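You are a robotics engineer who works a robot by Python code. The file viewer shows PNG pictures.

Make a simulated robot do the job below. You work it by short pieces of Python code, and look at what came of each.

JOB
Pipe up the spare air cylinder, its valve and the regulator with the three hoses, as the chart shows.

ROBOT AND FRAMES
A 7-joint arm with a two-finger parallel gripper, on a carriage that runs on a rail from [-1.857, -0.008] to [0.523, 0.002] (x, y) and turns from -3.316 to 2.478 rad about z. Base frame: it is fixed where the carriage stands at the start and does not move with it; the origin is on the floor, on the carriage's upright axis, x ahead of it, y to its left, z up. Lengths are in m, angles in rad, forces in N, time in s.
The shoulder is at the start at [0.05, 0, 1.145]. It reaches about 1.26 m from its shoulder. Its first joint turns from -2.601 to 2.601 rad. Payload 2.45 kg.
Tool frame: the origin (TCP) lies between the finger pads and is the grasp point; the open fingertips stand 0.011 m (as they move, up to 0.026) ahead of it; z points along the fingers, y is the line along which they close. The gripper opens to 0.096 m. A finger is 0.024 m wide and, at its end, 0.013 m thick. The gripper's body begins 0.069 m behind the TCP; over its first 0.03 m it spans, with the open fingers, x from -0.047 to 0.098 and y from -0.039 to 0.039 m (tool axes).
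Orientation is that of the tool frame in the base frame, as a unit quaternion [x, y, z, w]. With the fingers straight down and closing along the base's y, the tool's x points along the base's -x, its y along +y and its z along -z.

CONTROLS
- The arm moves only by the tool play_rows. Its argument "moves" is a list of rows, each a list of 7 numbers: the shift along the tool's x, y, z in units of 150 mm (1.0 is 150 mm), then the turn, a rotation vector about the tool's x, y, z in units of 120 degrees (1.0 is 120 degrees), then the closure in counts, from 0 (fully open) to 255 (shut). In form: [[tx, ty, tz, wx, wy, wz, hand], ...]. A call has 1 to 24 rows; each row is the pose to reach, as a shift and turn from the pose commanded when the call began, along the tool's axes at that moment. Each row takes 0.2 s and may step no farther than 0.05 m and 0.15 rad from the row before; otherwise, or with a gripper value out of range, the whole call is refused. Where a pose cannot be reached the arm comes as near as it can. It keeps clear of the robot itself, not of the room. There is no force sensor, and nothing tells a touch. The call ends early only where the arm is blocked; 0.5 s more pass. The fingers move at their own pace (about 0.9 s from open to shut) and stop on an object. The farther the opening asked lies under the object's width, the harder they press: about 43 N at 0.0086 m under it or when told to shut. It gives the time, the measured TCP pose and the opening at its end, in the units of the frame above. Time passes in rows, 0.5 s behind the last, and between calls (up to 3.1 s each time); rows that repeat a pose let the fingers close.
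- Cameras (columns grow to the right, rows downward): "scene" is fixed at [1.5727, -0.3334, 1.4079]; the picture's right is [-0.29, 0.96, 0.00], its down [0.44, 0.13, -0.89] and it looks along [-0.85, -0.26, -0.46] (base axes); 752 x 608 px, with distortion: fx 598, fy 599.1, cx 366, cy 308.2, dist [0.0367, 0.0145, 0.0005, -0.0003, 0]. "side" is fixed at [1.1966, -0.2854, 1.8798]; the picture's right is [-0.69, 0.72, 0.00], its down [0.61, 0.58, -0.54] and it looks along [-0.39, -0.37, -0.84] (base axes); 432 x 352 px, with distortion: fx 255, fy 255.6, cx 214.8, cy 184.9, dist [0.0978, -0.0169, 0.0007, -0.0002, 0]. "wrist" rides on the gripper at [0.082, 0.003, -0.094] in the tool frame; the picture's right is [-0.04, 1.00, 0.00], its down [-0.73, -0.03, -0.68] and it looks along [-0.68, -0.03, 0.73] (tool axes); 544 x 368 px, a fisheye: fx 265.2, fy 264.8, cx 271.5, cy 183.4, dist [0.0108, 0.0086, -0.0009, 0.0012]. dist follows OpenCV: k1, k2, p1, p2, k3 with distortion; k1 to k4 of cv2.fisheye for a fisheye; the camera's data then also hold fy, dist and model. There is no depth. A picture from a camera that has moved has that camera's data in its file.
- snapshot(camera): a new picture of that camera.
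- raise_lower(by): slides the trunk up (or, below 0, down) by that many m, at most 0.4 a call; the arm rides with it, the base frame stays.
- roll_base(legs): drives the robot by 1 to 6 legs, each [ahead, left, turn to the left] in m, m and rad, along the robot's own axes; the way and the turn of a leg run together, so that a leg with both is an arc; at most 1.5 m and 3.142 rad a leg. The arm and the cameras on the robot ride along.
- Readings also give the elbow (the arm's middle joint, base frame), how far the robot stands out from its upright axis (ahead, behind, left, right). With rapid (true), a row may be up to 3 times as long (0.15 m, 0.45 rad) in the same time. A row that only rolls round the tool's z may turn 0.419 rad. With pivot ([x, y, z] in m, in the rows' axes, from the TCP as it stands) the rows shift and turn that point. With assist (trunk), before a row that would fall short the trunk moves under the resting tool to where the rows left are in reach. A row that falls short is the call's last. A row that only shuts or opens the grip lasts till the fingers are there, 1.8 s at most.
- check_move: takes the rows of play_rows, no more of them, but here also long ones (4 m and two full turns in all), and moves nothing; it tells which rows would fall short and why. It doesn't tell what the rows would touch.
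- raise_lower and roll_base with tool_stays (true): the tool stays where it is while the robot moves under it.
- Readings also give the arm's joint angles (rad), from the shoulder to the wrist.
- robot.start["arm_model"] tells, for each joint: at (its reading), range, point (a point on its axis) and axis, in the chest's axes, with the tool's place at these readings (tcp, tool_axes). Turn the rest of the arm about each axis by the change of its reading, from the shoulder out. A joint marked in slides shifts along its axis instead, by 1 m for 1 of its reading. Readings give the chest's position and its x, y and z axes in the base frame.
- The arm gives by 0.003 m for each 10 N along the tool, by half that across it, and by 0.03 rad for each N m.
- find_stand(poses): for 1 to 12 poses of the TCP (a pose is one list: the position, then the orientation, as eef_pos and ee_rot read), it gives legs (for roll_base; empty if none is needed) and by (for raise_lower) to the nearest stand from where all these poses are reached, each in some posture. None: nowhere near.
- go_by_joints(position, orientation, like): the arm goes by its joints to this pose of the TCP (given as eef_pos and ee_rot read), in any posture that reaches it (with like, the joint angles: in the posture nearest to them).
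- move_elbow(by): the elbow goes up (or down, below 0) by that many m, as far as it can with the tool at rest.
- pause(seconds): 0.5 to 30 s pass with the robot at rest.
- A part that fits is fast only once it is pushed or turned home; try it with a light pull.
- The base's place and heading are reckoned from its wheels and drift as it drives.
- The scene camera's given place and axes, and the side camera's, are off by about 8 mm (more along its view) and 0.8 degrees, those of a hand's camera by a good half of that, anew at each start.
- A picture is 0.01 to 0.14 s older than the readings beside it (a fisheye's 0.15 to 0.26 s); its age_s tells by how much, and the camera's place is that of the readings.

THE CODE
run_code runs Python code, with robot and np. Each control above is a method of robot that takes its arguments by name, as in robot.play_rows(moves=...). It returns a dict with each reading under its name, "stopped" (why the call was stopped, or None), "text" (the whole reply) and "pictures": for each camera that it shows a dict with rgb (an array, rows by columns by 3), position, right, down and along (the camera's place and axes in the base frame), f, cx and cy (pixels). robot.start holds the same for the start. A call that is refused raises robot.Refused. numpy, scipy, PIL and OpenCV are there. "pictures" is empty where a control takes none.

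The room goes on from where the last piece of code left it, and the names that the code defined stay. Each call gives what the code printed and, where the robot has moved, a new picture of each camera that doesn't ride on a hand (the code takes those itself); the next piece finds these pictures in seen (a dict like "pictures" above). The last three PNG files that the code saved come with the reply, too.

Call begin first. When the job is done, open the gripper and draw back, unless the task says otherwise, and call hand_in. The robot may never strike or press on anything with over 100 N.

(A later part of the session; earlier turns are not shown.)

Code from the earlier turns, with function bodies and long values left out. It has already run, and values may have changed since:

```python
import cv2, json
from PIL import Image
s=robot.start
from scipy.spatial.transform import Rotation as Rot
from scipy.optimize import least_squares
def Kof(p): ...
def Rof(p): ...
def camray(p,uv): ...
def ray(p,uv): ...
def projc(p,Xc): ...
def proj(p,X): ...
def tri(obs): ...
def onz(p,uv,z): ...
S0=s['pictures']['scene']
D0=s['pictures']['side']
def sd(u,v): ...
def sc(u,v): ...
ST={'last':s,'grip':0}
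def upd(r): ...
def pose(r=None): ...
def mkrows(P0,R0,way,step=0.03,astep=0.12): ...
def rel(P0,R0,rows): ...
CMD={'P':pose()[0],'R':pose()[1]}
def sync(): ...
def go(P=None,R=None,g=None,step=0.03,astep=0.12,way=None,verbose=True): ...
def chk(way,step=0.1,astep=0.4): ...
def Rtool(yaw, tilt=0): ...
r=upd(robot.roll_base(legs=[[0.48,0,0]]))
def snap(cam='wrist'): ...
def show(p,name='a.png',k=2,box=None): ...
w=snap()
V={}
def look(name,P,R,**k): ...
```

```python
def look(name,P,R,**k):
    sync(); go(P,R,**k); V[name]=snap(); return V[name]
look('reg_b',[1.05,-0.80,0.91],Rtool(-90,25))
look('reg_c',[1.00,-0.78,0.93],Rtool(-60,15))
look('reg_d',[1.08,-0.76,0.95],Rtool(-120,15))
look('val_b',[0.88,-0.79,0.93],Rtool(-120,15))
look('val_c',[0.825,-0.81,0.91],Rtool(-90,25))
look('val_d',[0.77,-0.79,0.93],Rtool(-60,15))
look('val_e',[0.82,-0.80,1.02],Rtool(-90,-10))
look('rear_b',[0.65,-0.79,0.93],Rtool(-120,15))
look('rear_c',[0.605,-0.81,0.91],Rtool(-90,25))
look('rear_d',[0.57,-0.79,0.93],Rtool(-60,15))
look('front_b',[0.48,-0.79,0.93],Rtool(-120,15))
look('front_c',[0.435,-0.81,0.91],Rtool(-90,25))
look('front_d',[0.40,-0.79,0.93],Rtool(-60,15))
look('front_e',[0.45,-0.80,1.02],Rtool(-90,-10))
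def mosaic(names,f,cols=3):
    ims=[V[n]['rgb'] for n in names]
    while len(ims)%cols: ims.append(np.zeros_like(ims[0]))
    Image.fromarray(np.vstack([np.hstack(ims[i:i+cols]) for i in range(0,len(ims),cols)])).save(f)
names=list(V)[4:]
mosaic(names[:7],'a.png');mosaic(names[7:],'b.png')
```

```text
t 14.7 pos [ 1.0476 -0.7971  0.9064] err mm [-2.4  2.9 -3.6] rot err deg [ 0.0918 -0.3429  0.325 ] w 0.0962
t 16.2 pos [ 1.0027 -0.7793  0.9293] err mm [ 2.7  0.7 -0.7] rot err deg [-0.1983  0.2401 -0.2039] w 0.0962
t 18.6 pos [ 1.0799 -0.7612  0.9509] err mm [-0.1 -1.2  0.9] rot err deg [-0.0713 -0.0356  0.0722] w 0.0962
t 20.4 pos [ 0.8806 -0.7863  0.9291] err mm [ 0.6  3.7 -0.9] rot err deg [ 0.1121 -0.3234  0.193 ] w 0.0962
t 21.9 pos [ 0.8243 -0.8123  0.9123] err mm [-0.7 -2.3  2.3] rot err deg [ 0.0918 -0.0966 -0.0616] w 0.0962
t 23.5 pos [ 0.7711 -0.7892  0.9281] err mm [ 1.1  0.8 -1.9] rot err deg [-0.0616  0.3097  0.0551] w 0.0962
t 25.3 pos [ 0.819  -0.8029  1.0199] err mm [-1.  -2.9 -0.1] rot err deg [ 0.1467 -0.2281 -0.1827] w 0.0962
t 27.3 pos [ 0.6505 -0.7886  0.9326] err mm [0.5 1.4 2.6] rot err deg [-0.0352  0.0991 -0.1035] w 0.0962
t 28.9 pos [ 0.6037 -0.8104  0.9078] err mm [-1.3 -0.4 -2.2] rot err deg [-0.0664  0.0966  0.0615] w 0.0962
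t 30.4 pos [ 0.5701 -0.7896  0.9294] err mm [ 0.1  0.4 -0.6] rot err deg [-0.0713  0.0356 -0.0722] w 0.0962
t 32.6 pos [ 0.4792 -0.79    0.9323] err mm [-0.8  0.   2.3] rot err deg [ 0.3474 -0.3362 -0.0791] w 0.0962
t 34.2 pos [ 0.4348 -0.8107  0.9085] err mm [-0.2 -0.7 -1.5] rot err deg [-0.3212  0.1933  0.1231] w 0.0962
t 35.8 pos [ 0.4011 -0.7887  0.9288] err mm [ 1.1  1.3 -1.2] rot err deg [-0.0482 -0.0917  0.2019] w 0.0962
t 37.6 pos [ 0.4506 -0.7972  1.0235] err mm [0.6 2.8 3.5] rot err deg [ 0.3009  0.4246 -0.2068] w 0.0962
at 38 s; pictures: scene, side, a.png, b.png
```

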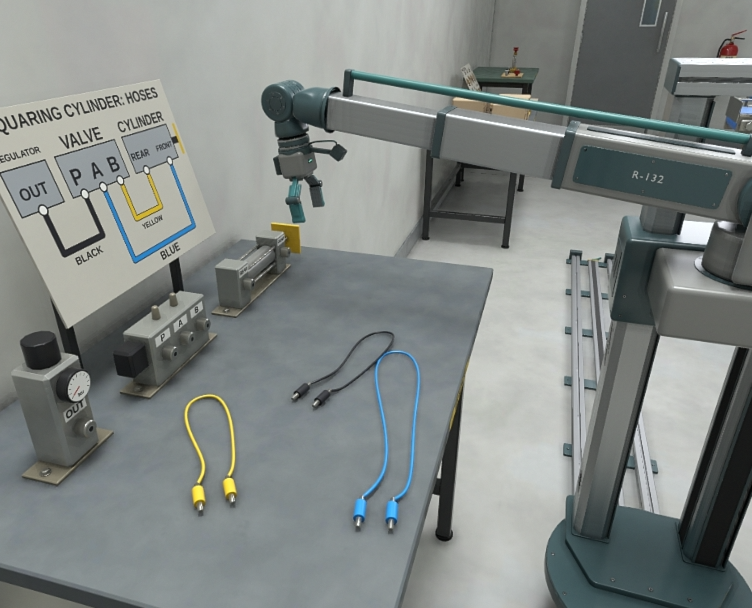

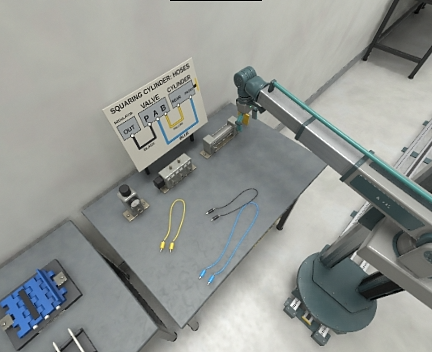

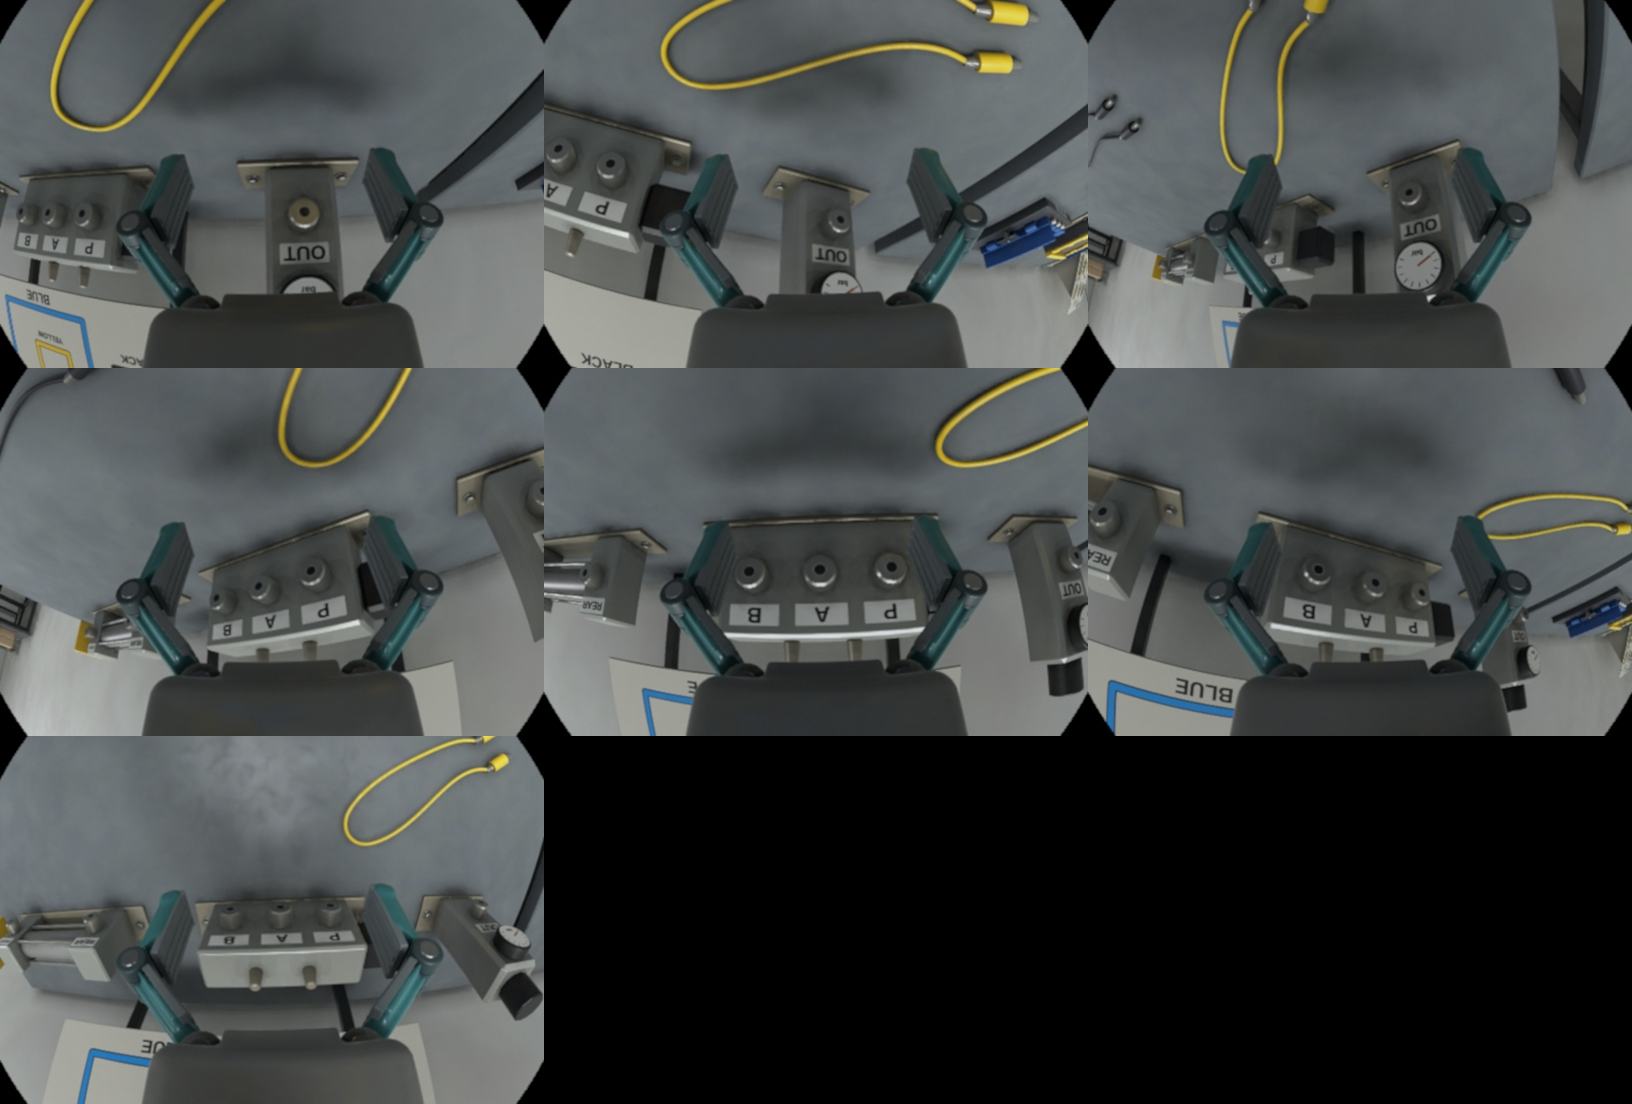

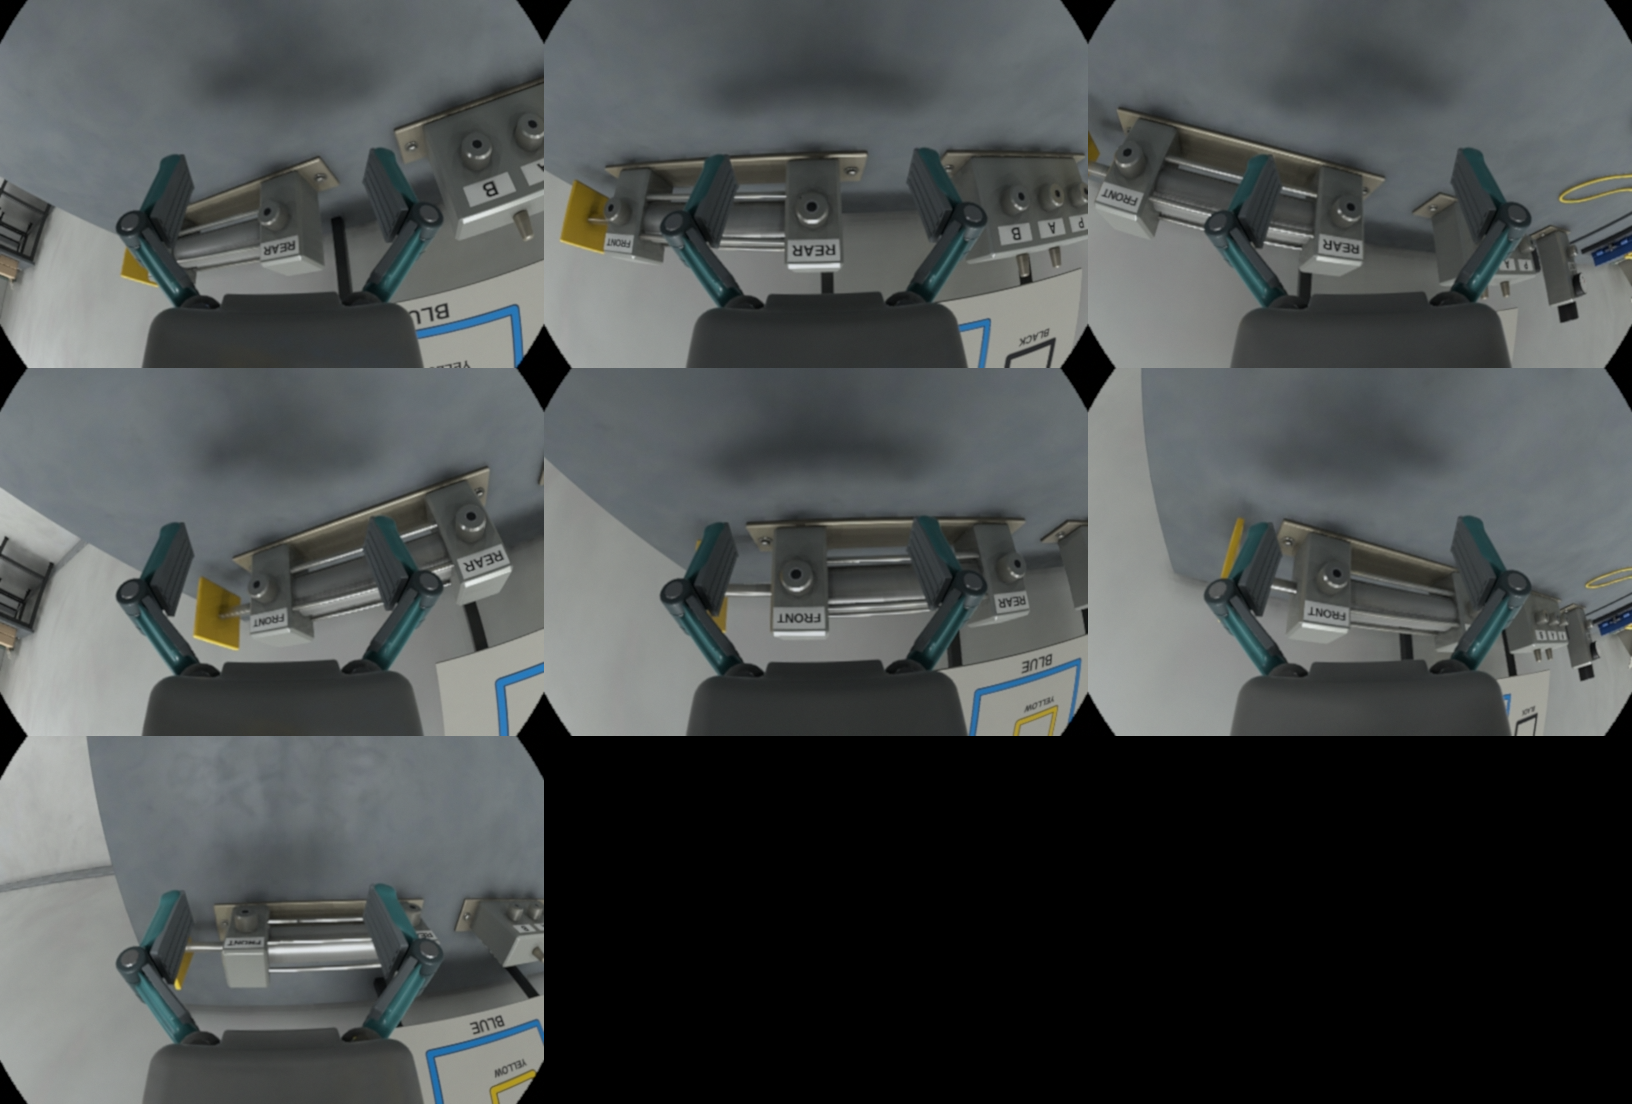

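```python
print(V['front_e']['P'],V['front_e']['Rq'],ST['last']['text'])
tg={'reg_b':([1.05,-0.80,0.91],Rtool(-90,25)),'reg_c':([1.00,-0.78,0.93],Rtool(-60,15)),'reg_d':([1.08,-0.76,0.95],Rtool(-120,15)),
'val_b':([0.88,-0.79,0.93],Rtool(-120,15)),'val_c':([0.825,-0.81,0.91],Rtool(-90,25)),'val_d':([0.77,-0.79,0.93],Rtool(-60,15)),'val_e':([0.82,-0.80,1.02],Rtool(-90,-10)),
'rear_b':([0.65,-0.79,0.93],Rtool(-120,15)),'rear_c':([0.605,-0.81,0.91],Rtool(-90,25)),'rear_d':([0.57,-0.79,0.93],Rtool(-60,15)),
'front_b':([0.48,-0.79,0.93],Rtool(-120,15)),'front_c':([0.435,-0.81,0.91],Rtool(-90,25)),'front_d':([0.40,-0.79,0.93],Rtool(-60,15)),'front_e':([0.45,-0.80,1.02],Rtool(-90,-10))}
def T(P,R):
    M=np.eye(4);M[:3,:3]=R.as_matrix();M[:3,3]=P;return M
def T6(x): return T(x[:3],Rot.from_rotvec(x[3:]))
def PR(M): return M[:3,3].copy(),Rot.from_matrix(M[:3,:3])
def Tm(v): return T(v['P'],Rot.from_quat(v['Rq']))
inv=np.linalg.inv
chain={'h0':Tm(V['h0']),'cyl_a':T([0.52,-0.76,0.96],Rtool(-90,20)),'val_a':T([0.82,-0.78,0.96],Rtool(-90,20)),'reg_a':T([1.04,-0.78,0.96],Rtool(-90,20))}
prev='reg_a'
for n in tg:
    chain[n]=chain[prev]@inv(Tm(V[prev]))@T(*tg[n]);prev=n
def dT(A,B): return np.r_[A[:3,3]-B[:3,3],Rot.from_matrix(A[:3,:3]@B[:3,:3].T).as_rotvec()]
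def res(x): return np.concatenate([dT(T6(x)@chain[n],Tm(V[n]))*np.r_[[1e3]*3,[400]*3] for n in chain])
o=least_squares(res,np.zeros(6));G0=T6(o.x)
for n in chain:
    d=dT(Tm(V[n]),G0@chain[n]);
    Tc=T(V[n]['position'],Rot.from_matrix(Rof(V[n])));X=inv(Tm(V[n]))@Tc
    print(n,d[:3]*1e3,np.degrees(d[3:]),X[:3,3])
```

```text
[ 0.4506 -0.7972  1.0235] [ 0.7057  0.7027  0.061  -0.066 ] t: 37.6
eef_pos: [0.4506, -0.7972, 1.0235]
ee_rot: [0.706, 0.703, 0.061, -0.066]
grip_width: 0.0962
joint angles: [1.649, 1.679, 0.194, 0.194, -0.023, -1.857, -0.084]
elbow: [0.4589, -0.7378, 1.2273]
joints allow a turn about the tool's z of: [2.967, -2.793]
trunk travel left (down, up): [-0.65, 0.06]
robot x, y, heading: [0.4734, -0.0005, -0.006]
stands out: [0.261, 2.542, 0.291, 0.884]
chest position: [0.4737, 0.0023, 1.1451]
chest axes: [[1.0, -0.0054, 0.0001], [0.0054, 1.0, -0.0001], [-0.0001, 0.0001, 1.0]]
h0 [-1.1402 -0.6341 -1.1085] [ 0.0194  0.0222 -0.0057] [ 0.0822  0.0036 -0.0936]
cyl_a [ 1.5708  0.3394 -1.8252] [-0.0106  0.0081 -0.0855] [ 0.0822  0.0025 -0.0929]
val_a [-0.8312  0.0096  1.3519] [-0.0106  0.3272 -0.1418] [ 0.0832  0.0035 -0.091 ]
reg_a [ 0.3689 -2.9122  3.3668] [-0.0106  0.3272 -0.1418] [ 0.0826  0.0012 -0.0911]
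reg_b [-2.3872 -0.0436 -0.2789] [ 0.0806 -0.0156  0.1834] [ 0.0831  0.0029 -0.0937]
reg_c [ 0.2514  0.4709 -0.9677] [-0.1173  0.2247 -0.0206] [ 0.0819  0.0028 -0.0944]
reg_d [ 0.2401 -0.7142 -0.4101] [-0.1888  0.1889  0.0514] [ 0.0803  0.0027 -0.0938]
val_b [ 0.7957  2.7364 -0.5566] [-0.0771 -0.1348  0.2441] [ 0.0809  0.0036 -0.0936]
val_c [0.2409 0.1736 1.6442] [ 0.0144 -0.2316  0.1823] [ 0.083   0.0032 -0.0911]
val_d [ 1.1977  0.7965 -0.4695] [-0.0466  0.0782  0.2376] [ 0.0813  0.0019 -0.0928]
val_e [ 0.3685 -1.8263 -0.6272] [ 0.0997 -0.1502  0.0548] [ 0.0831  0.0044 -0.0939]
rear_b [ 1.0913 -0.4321  1.552 ] [ 0.0644 -0.0512 -0.0487] [ 0.0803  0.0036 -0.093 ]
rear_c [-0.2068 -0.7681 -0.7128] [-0.002   0.0455  0.0129] [ 0.0827  0.0028 -0.093 ]
rear_d [-0.0938 -0.3749 -1.2867] [-0.0733  0.0811 -0.0593] [ 0.0821  0.0021 -0.0933]
front_b [-0.8935 -0.2809  1.1414] [ 0.2744 -0.2549 -0.1384] [ 0.0833  0.0027 -0.0922]
front_c [-1.0435 -0.768  -0.6516] [-0.0468 -0.0617 -0.015 ] [ 0.0822  0.0026 -0.0914]
front_d [ 0.0387  0.5587 -1.9059] [-0.0949 -0.1535  0.1869] [ 0.0819  0.0026 -0.093 ]
front_e [0.4321 3.6695 1.7443] [ 0.2064  0.2709 -0.0199] [ 0.0808  0.0031 -0.093 ]
at 38 s; pictures: none, as the robot has not moved
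```

```python
def Tcam(v): return T(v['position'],Rot.from_matrix(Rof(v)))
Xs=[inv(Tm(V[n]))@Tcam(V[n]) for n in chain]
X0=T(np.mean([x[:3,3] for x in Xs],0),Rot.from_matrix([x[:3,:3] for x in Xs]).mean())
print(X0)
def res(x): return np.concatenate([dT(T6(x[:6])@chain[n]@X0@T6(x[6:]),Tcam(V[n]))*np.r_[[1e3]*3,[400]*3] for n in chain]+[x[6:]*300])
o=least_squares(res,np.zeros(12));print(o.x)
for n in chain:
    d=dT(Tcam(V[n]),T6(o.x[:6])@chain[n]@X0@T6(o.x[6:]));print(n,d[:3]*1e3,np.degrees(d[3:]))
# hole guesses
def m(i,u,v): return (u-544*(i%3),v-368*(i//3))
H={'cyl_a':{'REAR':(354,180),'B':(488,176),'A':(513,176)},
'val_a':{'B':(227.5,170.5),'A':(283.5,168.5),'P':(339.5,166.5),'OUT':(501,166),'REAR':(77,178.5)},
'reg_a':{'OUT':(307,163),'P':(110,172),'A':(76,175),'B':(48,177)},
'reg_b':{'OUT':m(0,304,212),'P':m(0,85,214),'A':m(0,48,214)},
'reg_c':{'OUT':m(1,841,219),'P':m(1,611,163),'A':m(1,557,151)},
'reg_d':{'OUT':m(2,1409,192)},
'val_b':{'P':m(3,311,570),'A':m(3,258,587),'B':m(3,216,600)},
'val_c':{'B':m(4,749,572),'A':m(4,819,569),'P':m(4,891,567),'REAR':m(4,584,573)},
'val_d':{'B':m(5,1315,569),'A':m(5,1375,582),'P':m(5,1421,593),'REAR':m(5,1102,513)},
'rear_b':{'REAR':m(0,268,212),'B':m(0,477,147),'A':m(0,533,125)},
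'rear_c':{'REAR':m(1,812,206),'FRONT':m(1,611,211),'B':m(1,1021,196),'A':m(1,1057,193)},
'rear_d':{'REAR':m(2,1350,207),'FRONT':m(2,1127,153)},
'front_b':{'FRONT':m(3,256,585),'REAR':m(3,471,517)},
'front_c':{'FRONT':m(4,795,574),'REAR':m(4,1018,566)},
'front_d':{'FRONT':m(5,1337,573)}}
def blob(p,uv,r=7):
    g=cv2.cvtColor(p['rgb'],cv2.COLOR_RGB2GRAY).astype(np.float32)
    k=6;c=cv2.getRectSubPix(g,(2*r+1,2*r+1),(float(round(uv[0])),float(round(uv[1]))))
    c=cv2.resize(c,None,fx=k,fy=k,interpolation=cv2.INTER_CUBIC)
    n=c.shape[0];yy,xx=np.mgrid[:n,:n];d=np.hypot(xx-(n-1)/2,yy-(n-1)/2)/k
    cs=np.where(d<3,c,999);i=np.unravel_index(cs.argmin(),c.shape);lo=c[i]
    hi=np.median(c[(d>4.5)&(d<7)])
    nl,lab=cv2.connectedComponents((c<lo+0.45*(hi-lo)).astype(np.uint8));mk=lab==lab[i]
    return np.array([round(uv[0])+(xx[mk].mean()-(n-1)/2)/k,round(uv[1])+(yy[mk].mean()-(n-1)/2)/k]),np.sqrt(mk.sum()/np.pi)/k
tiles=[];OBS=[]
for n in H:
    for q,uv in H[n].items():
        c,rr=blob(V[n],uv);OBS.append((n,q,c))
        t=cv2.getRectSubPix(V[n]['rgb'],(31,31),tuple(map(float,c)));t=cv2.resize(t,None,fx=5,fy=5,interpolation=cv2.INTER_CUBIC)
        cv2.circle(t,(77,77),int(rr*5),(255,0,0),1);cv2.putText(t,n+' '+q,(2,12),0,0.4,(255,255,0));tiles.append(t)
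while len(tiles)%9: tiles.append(tiles[0]*0)
Image.fromarray(np.vstack([np.hstack(tiles[i:i+9]) for i in range(0,len(tiles),9)])).save('a.png')
```

```text
[[-0.04   -0.7334 -0.6787  0.0821]
 [ 0.9992 -0.0296 -0.0269  0.0029]
 [-0.0004 -0.6792  0.734  -0.0928]
 [ 0.      0.      0.      1.    ]]
[ 0.0027 -0.0012 -0.0003 -0.0011 -0.0017 -0.0003  0.0003 -0.0009 -0.0003  0.001  -0.0004 -0.002 ]
h0 [-0.1381 -0.7486 -0.2305] [ 0.0429 -0.0874 -0.0141]
cyl_a [ 1.36    0.5602 -1.4878] [ 0.0479 -0.0601 -0.116 ]
val_a [ 0.4662  0.6457 -0.8227] [-0.0378  0.26   -0.1797]
reg_a [-0.6334 -2.6917  1.2017] [-0.0204  0.1941 -0.1068]
reg_b [-2.8416  1.6686 -0.068 ] [0.0664 0.0452 0.1374]
reg_c [0.8361 0.9749 0.327 ] [0.0538 0.1414 0.0096]
reg_d [-0.7812 -1.0381 -0.0527] [-0.2013  0.0448 -0.007 ]
val_b [0.1034 2.4067 0.2654] [-0.2128 -0.0272  0.1461]
val_c [-0.0651  0.6753 -0.2677] [-0.0018 -0.1035  0.0812]
val_d [ 0.93   -0.4079 -0.2669] [ 0.0923 -0.0462  0.1984]
val_e [ 1.7702 -1.3114  0.2183] [ 0.1102 -0.1058  0.1211]
rear_b [ 0.5915 -1.8894  2.3483] [ 0.0469  0.0559 -0.1701]
rear_c [-0.2624  0.1124 -0.5539] [-0.0722 -0.0279  0.0477]
rear_d [-0.1593 -0.4938 -0.6085] [-0.0481 -0.0458  0.0877]
front_b [-0.9419  0.5916  1.1719] [ 0.0919 -0.1986 -0.1889]
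front_c [-1.3919 -1.0347 -1.5402] [-0.084   0.0308 -0.0131]
front_d [-0.209   0.1518 -1.4684] [-0.0754 -0.1504  0.1252]
front_e [1.3665 1.8285 1.8346] [ 0.1891  0.2772 -0.1076]
at 38 s; pictures: a.png
```

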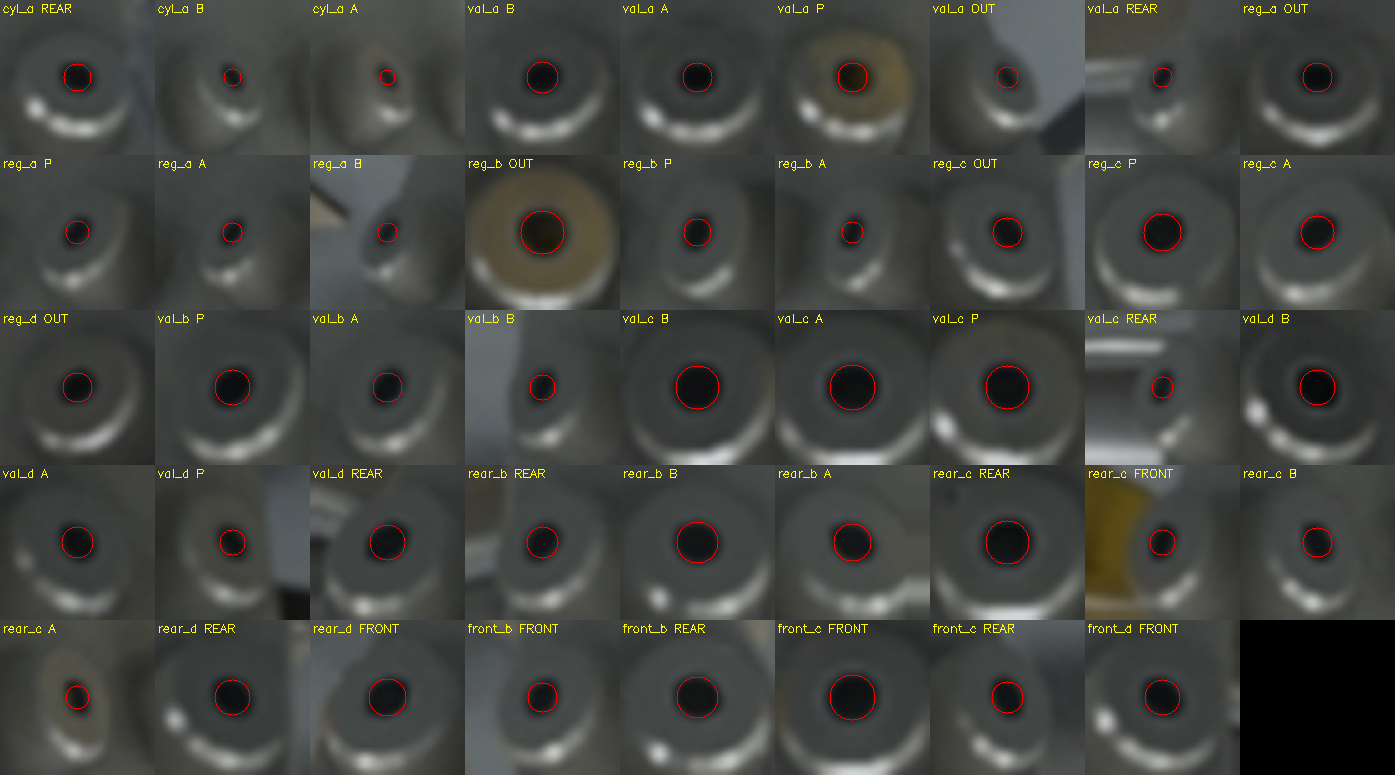

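```python
PN=['OUT','P','A','B','REAR','FRONT']
P0=np.array([[1.06,-.86,.89],[.87,-.86,.89],[.825,-.86,.89],[.78,-.86,.89],[.61,-.86,.89],[.435,-.86,.89]])
WI={k:V['h0'][k] for k in ['f','fy','cx','cy','dist','model']}
def pj(Tc,X):
    X=np.array(X,float);uv=projc(WI,(np.atleast_2d(X)-Tc[:3,3])@Tc[:3,:3]);return uv[0] if X.ndim==1 else uv
src={'cam':lambda n:Tcam(V[n])@inv(X0),'eef':lambda n:Tm(V[n]),'chain':lambda n:G0@chain[n]}
for k,fn in src.items():
    Ts={n:fn(n) for n in H}
    def res(x):
        Xc=X0@T6(x[:6]);Pp=x[6:].reshape(-1,3)
        return np.concatenate([pj(Ts[n]@Xc,Pp[PN.index(q)])-c for n,q,c in OBS]+[x[:3]/0.005,x[3:6]/0.008])
    o=least_squares(res,np.r_[np.zeros(6),P0.ravel()])
    print(k,'rms',np.sqrt(np.mean(o.fun[:-6]**2)),o.x[:3]*1e3,np.degrees(o.x[3:6]));print(o.x[6:].reshape(-1,3))
```

```text
cam rms 1.3952556121552675 [ -2.6263 -10.4429  -6.1983] [ 0.0692 -0.0715  0.0403]
[[ 1.0664 -0.8589  0.8956]
 [ 0.871  -0.8591  0.8959]
 [ 0.8209 -0.8606  0.8953]
 [ 0.7711 -0.8616  0.8949]
 [ 0.5958 -0.8624  0.8947]
 [ 0.4156 -0.8626  0.895 ]]
eef rms 1.4160147558053464 [ -1.6924   0.03   -12.6516] [ 0.2396 -0.1581  0.0482]
[[ 1.0675 -0.8594  0.9067]
 [ 0.8718 -0.8581  0.9079]
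 [ 0.8216 -0.8596  0.9072]
 [ 0.7717 -0.8603  0.9071]
 [ 0.5963 -0.8611  0.9071]
 [ 0.4163 -0.8614  0.9071]]
chain rms 1.855525804458191 [ 0.1545 -2.4294 -9.8932] [ 0.3923 -0.1764 -0.1631]
[[ 1.0698 -0.8579  0.903 ]
 [ 0.8734 -0.8597  0.9034]
 [ 0.8232 -0.8609  0.9026]
 [ 0.7732 -0.8617  0.9023]
 [ 0.5981 -0.8611  0.9035]
 [ 0.4187 -0.8623  0.9041]]
at 38 s; pictures: none, as the robot has not moved
```

```python
sync();go([0.7,-0.72,1.02],Rtool(-60,0))
look('y_top',[1.07,-0.70,0.95],Rtool(30,-20))
look('y_back',[1.07,-0.685,0.91],Rtool(30,15))
look('y_side',[1.07,-0.69,0.905],Rtool(-55,0))
for n,f in [('y_top','a.png'),('y_back','b.png'),('y_side','c.png')]: show(V[n],f,3)
```

```text
t 39.9 pos [ 0.6983 -0.7222  1.019 ] err mm [-1.7 -2.2 -1. ] rot err deg [-0.1719 -0.2977 -0.0015] w 0.0962
t 43.3 pos [ 1.0726 -0.7004  0.951 ] err mm [ 2.6 -0.4  1. ] rot err deg [-0.1222  0.0038  0.0386] w 0.0962
t 45.1 pos [ 1.0689 -0.6845  0.9102] err mm [-1.1  0.5  0.2] rot err deg [-0.0808 -0.0072 -0.0873] w 0.0962
t 48.4 pos [ 1.069  -0.6912  0.9044] err mm [-1.  -1.2 -0.6] rot err deg [0.1059 0.2034 0.3318] w 0.0962
at 48 s; pictures: scene, side, a.png, b.png, c.png
```

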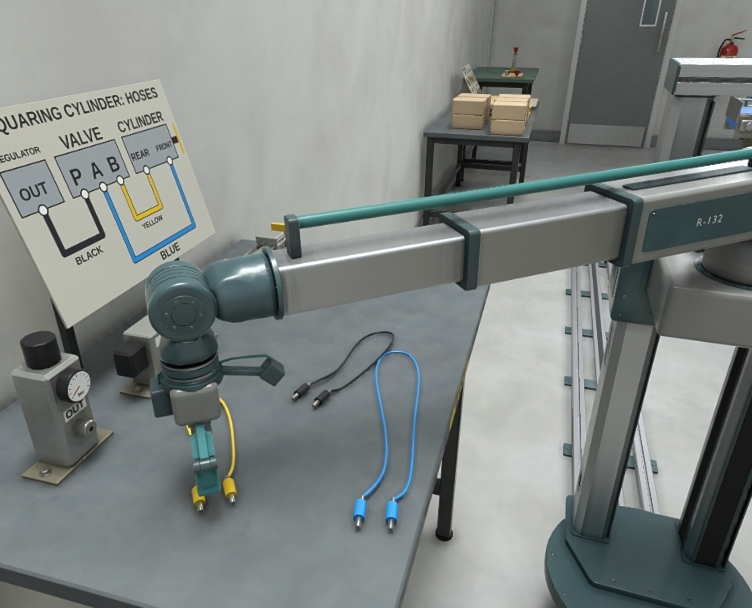

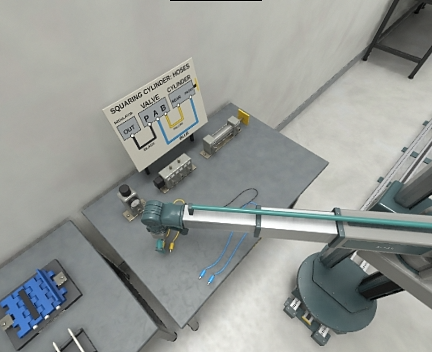

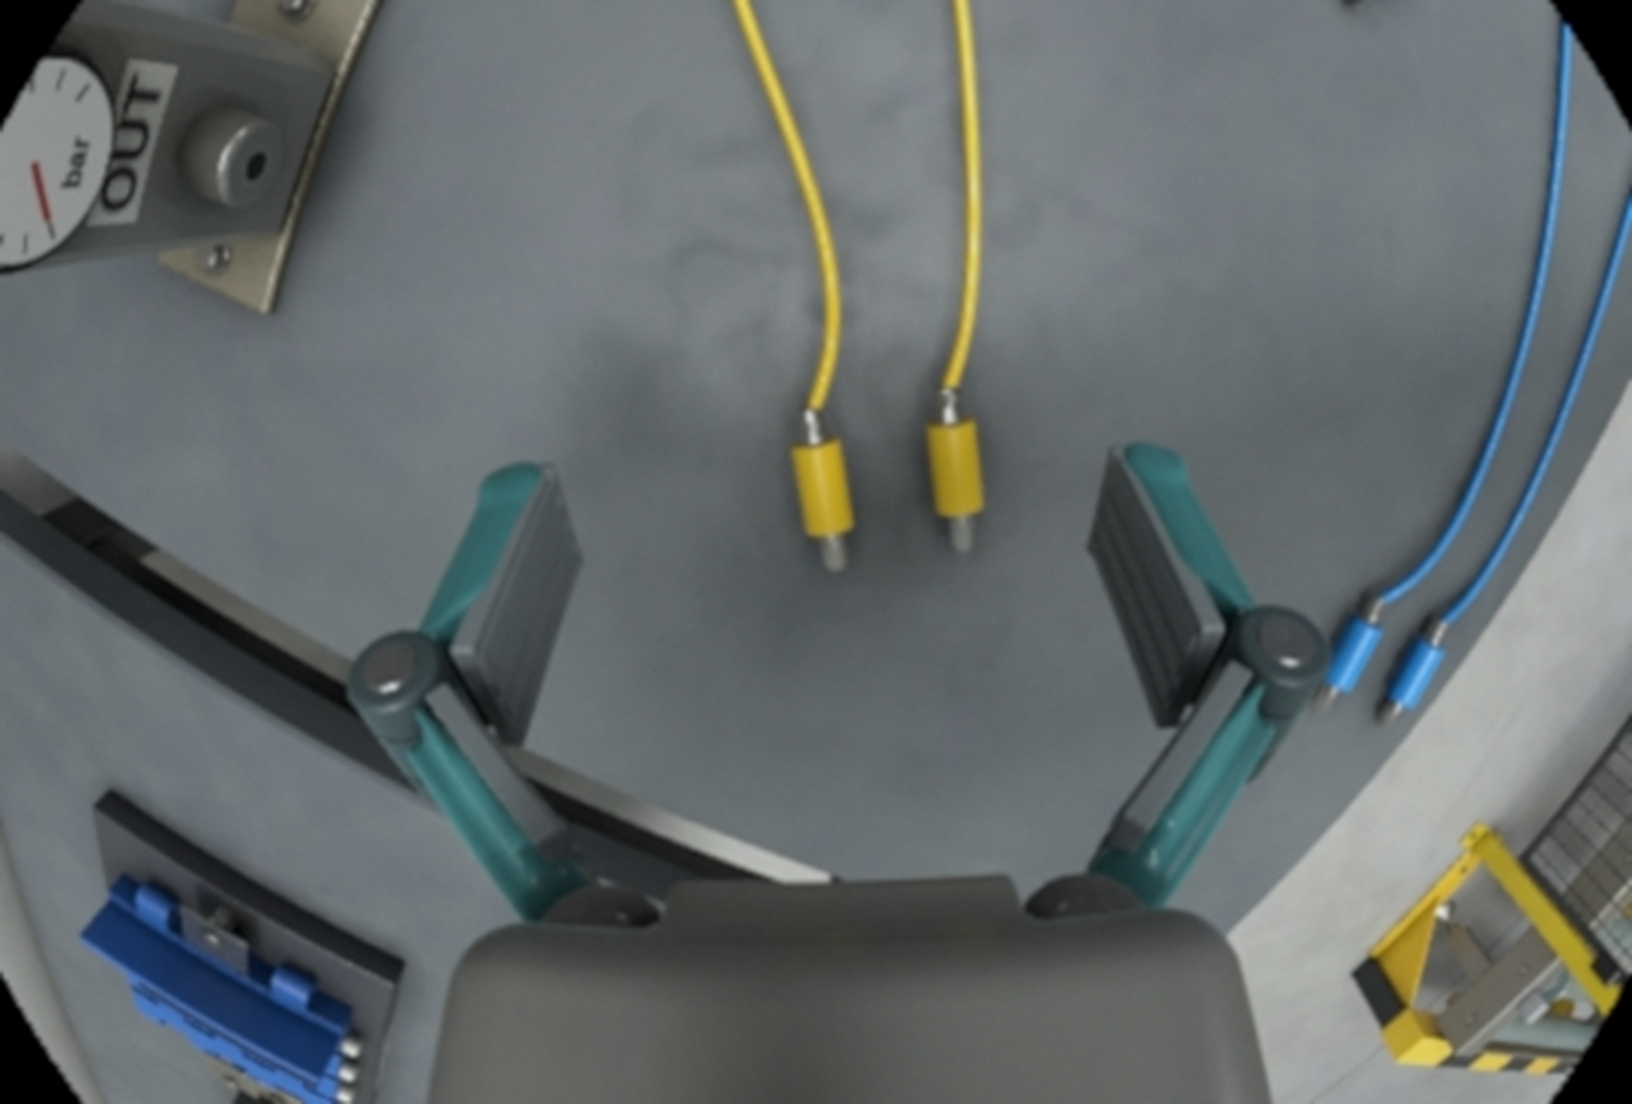

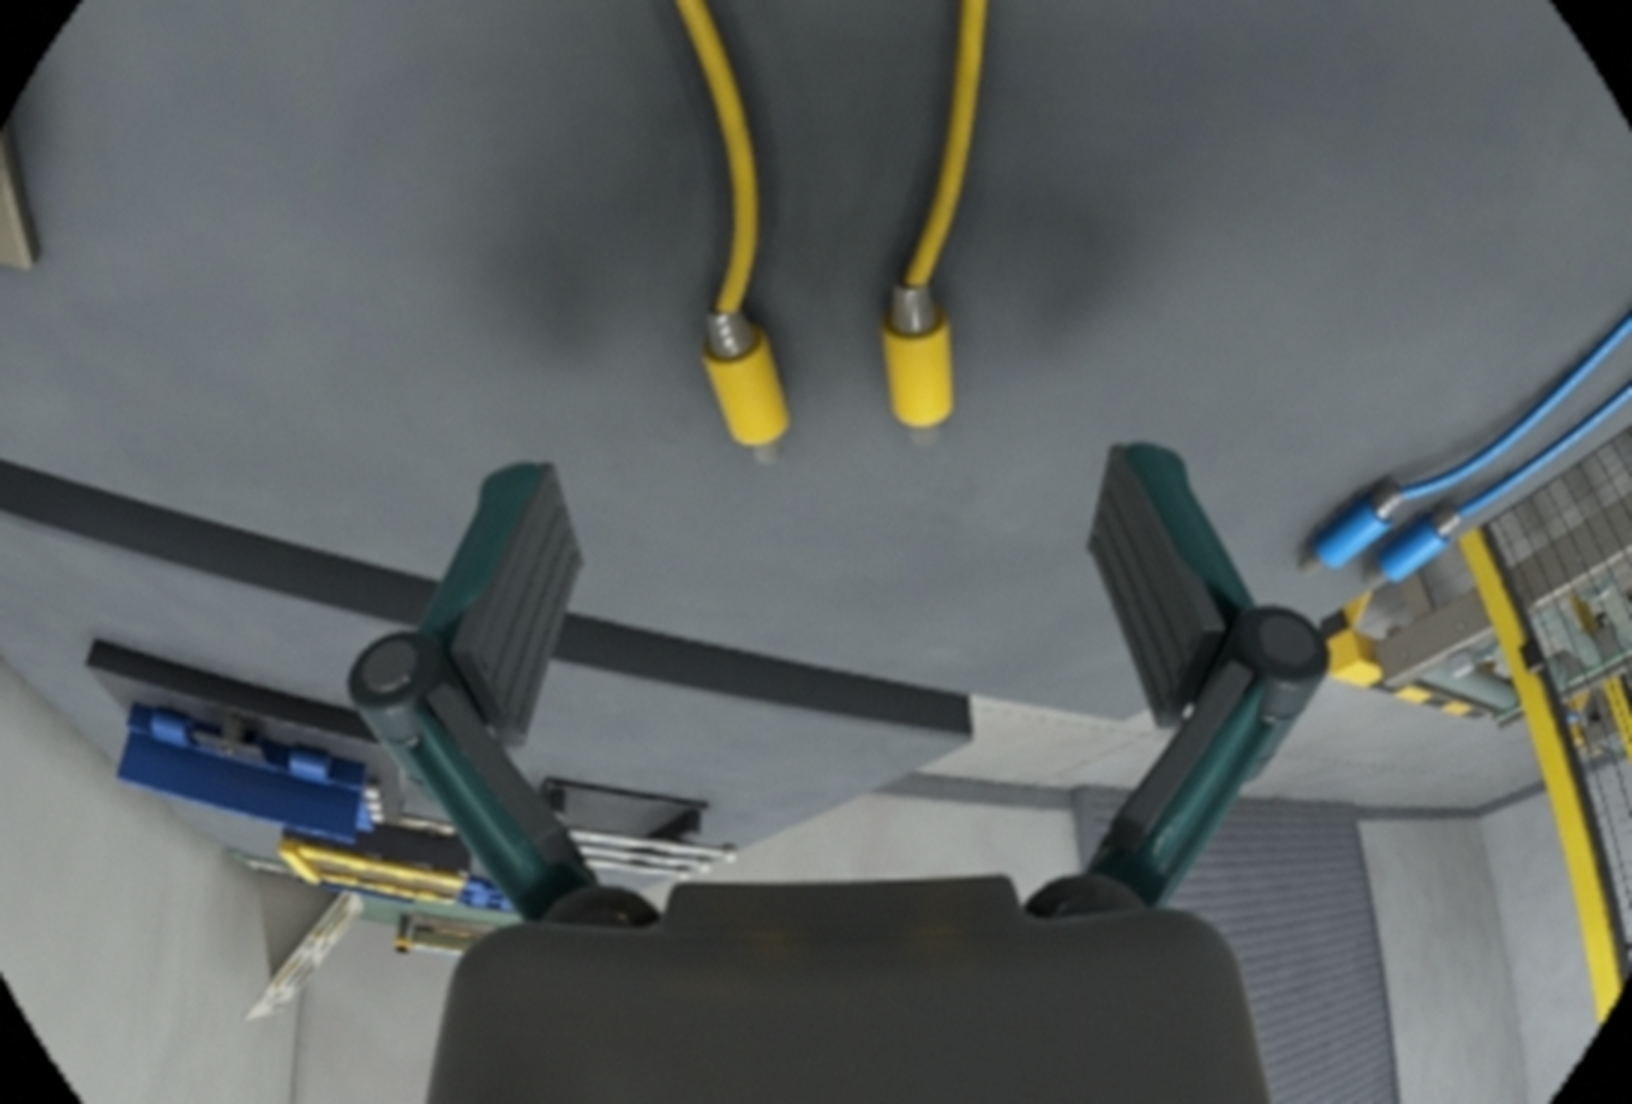

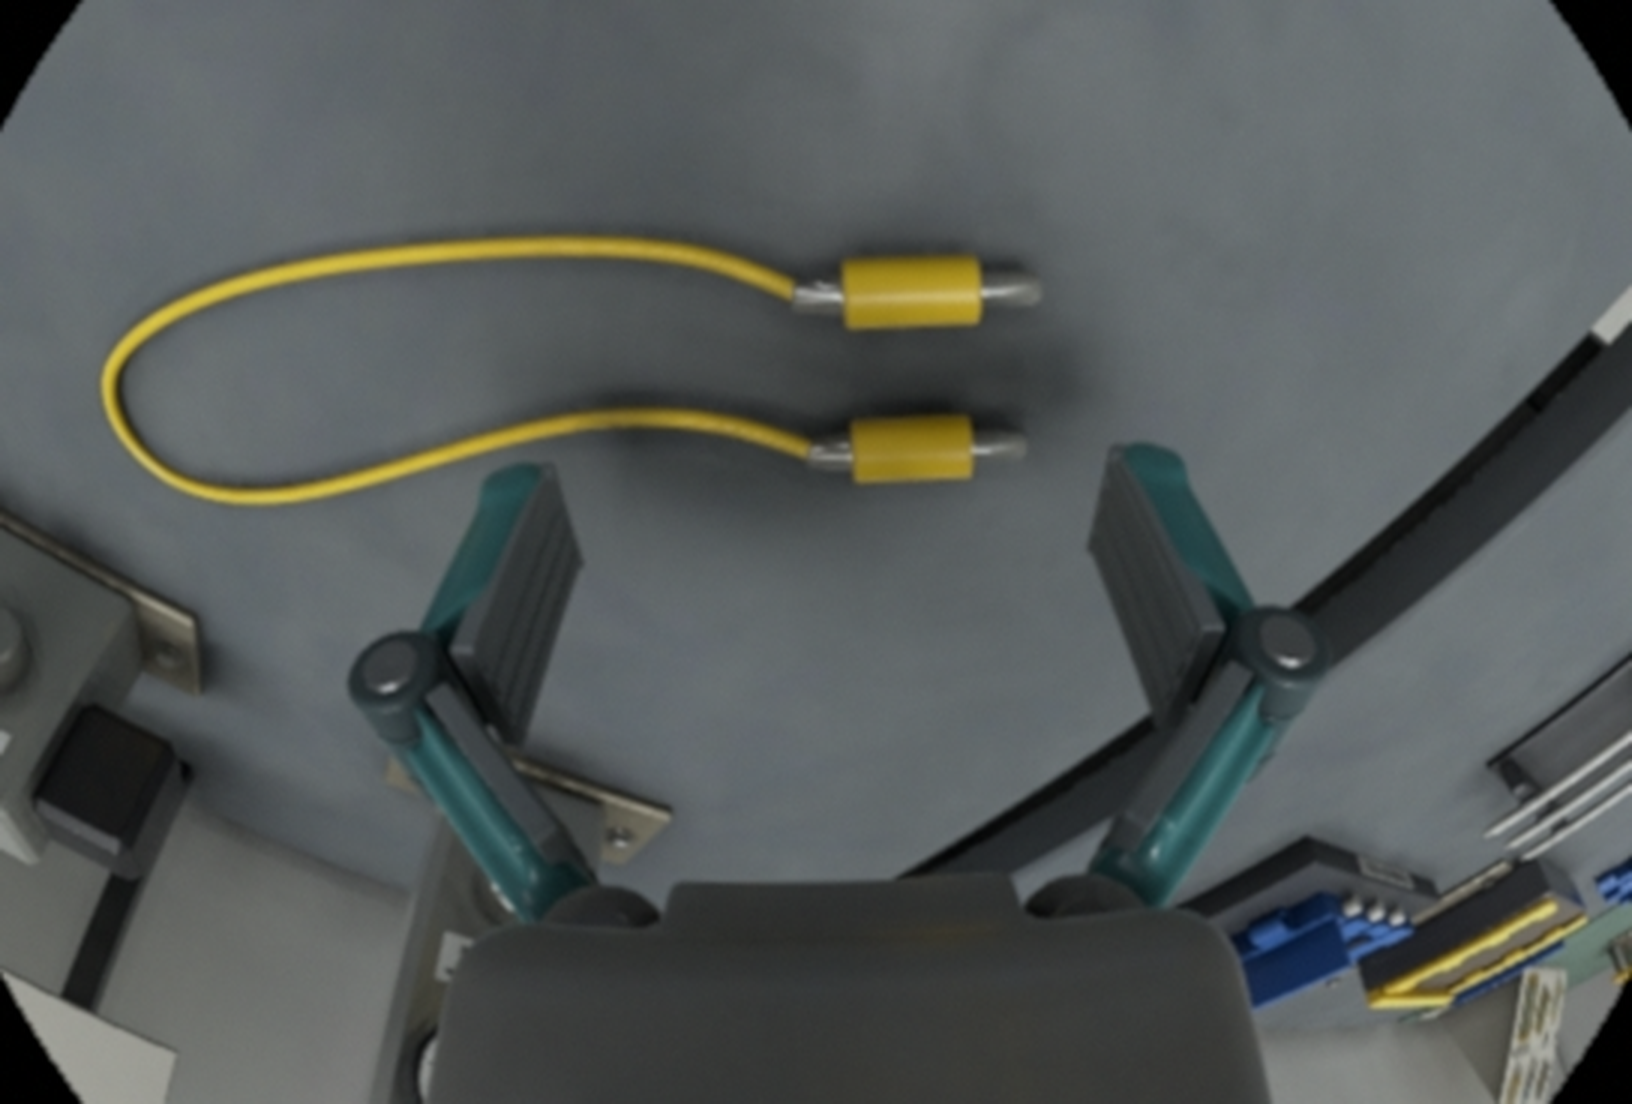

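```python
def zoom(p,box,k=8,marks=(),gamma=1.0,grid=10):
    x0,y0,x1,y1=[int(b) for b in box]
    im=p['rgb'][y0:y1,x0:x1].astype(np.float32)/255
    im=cv2.resize(im,None,fx=k,fy=k,interpolation=cv2.INTER_CUBIC).clip(0,1)**gamma
    im=(im*255).astype(np.uint8).copy()
    f=lambda uv:(int(round(((uv[0]-x0+0.5)*k-0.5)*16)),int(round(((uv[1]-y0+0.5)*k-0.5)*16)))
    if grid:
        for u in range(-(-x0//grid)*grid,x1,grid):
            X=f((u,0))[0]//16;cv2.line(im,(X,0),(X,6),(255,255,0));cv2.putText(im,str(u),(X-12,18),0,0.4,(255,255,0))
        for v in range(-(-y0//grid)*grid,y1,grid):
            Y=f((0,v))[1]//16;cv2.line(im,(0,Y),(6,Y),(255,255,0));cv2.putText(im,str(v),(8,Y+4),0,0.4,(255,255,0))
    for mk in marks:
        pts,col=mk[0],mk[1];pts=np.atleast_2d(pts)
        if len(mk)>2: cv2.polylines(im,[np.array([f(q) for q in pts],np.int32)],mk[2]=='closed',col,1,cv2.LINE_AA,4)
        else:
            for q in pts: cv2.circle(im,f(q),32,col,-1,cv2.LINE_AA,4)
    return im
def save(im,f='a.png'): Image.fromarray(im).save(f)
avg={'rgb':np.mean([V[n]['rgb'] for n in ['y_top','y_side']],0).astype(np.uint8)}
FC=np.array([[.012,-.0481,.011],[-.012,-.0481,.011],[.012,.0481,.011],[-.012,.0481,.011]])
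mk=[(pj(X0,FC),(255,0,0))]
save(np.hstack([zoom(avg,(135,140,210,255),10,mk,0.7),zoom(avg,(350,140,425,255),10,mk,0.7)]))
print(pj(X0,FC))
```

```text
[[174.4242 147.9136]
 [185.9384 183.3354]
 [369.8069 141.4648]
 [361.4407 178.1044]]
at 48 s; pictures: a.png
```

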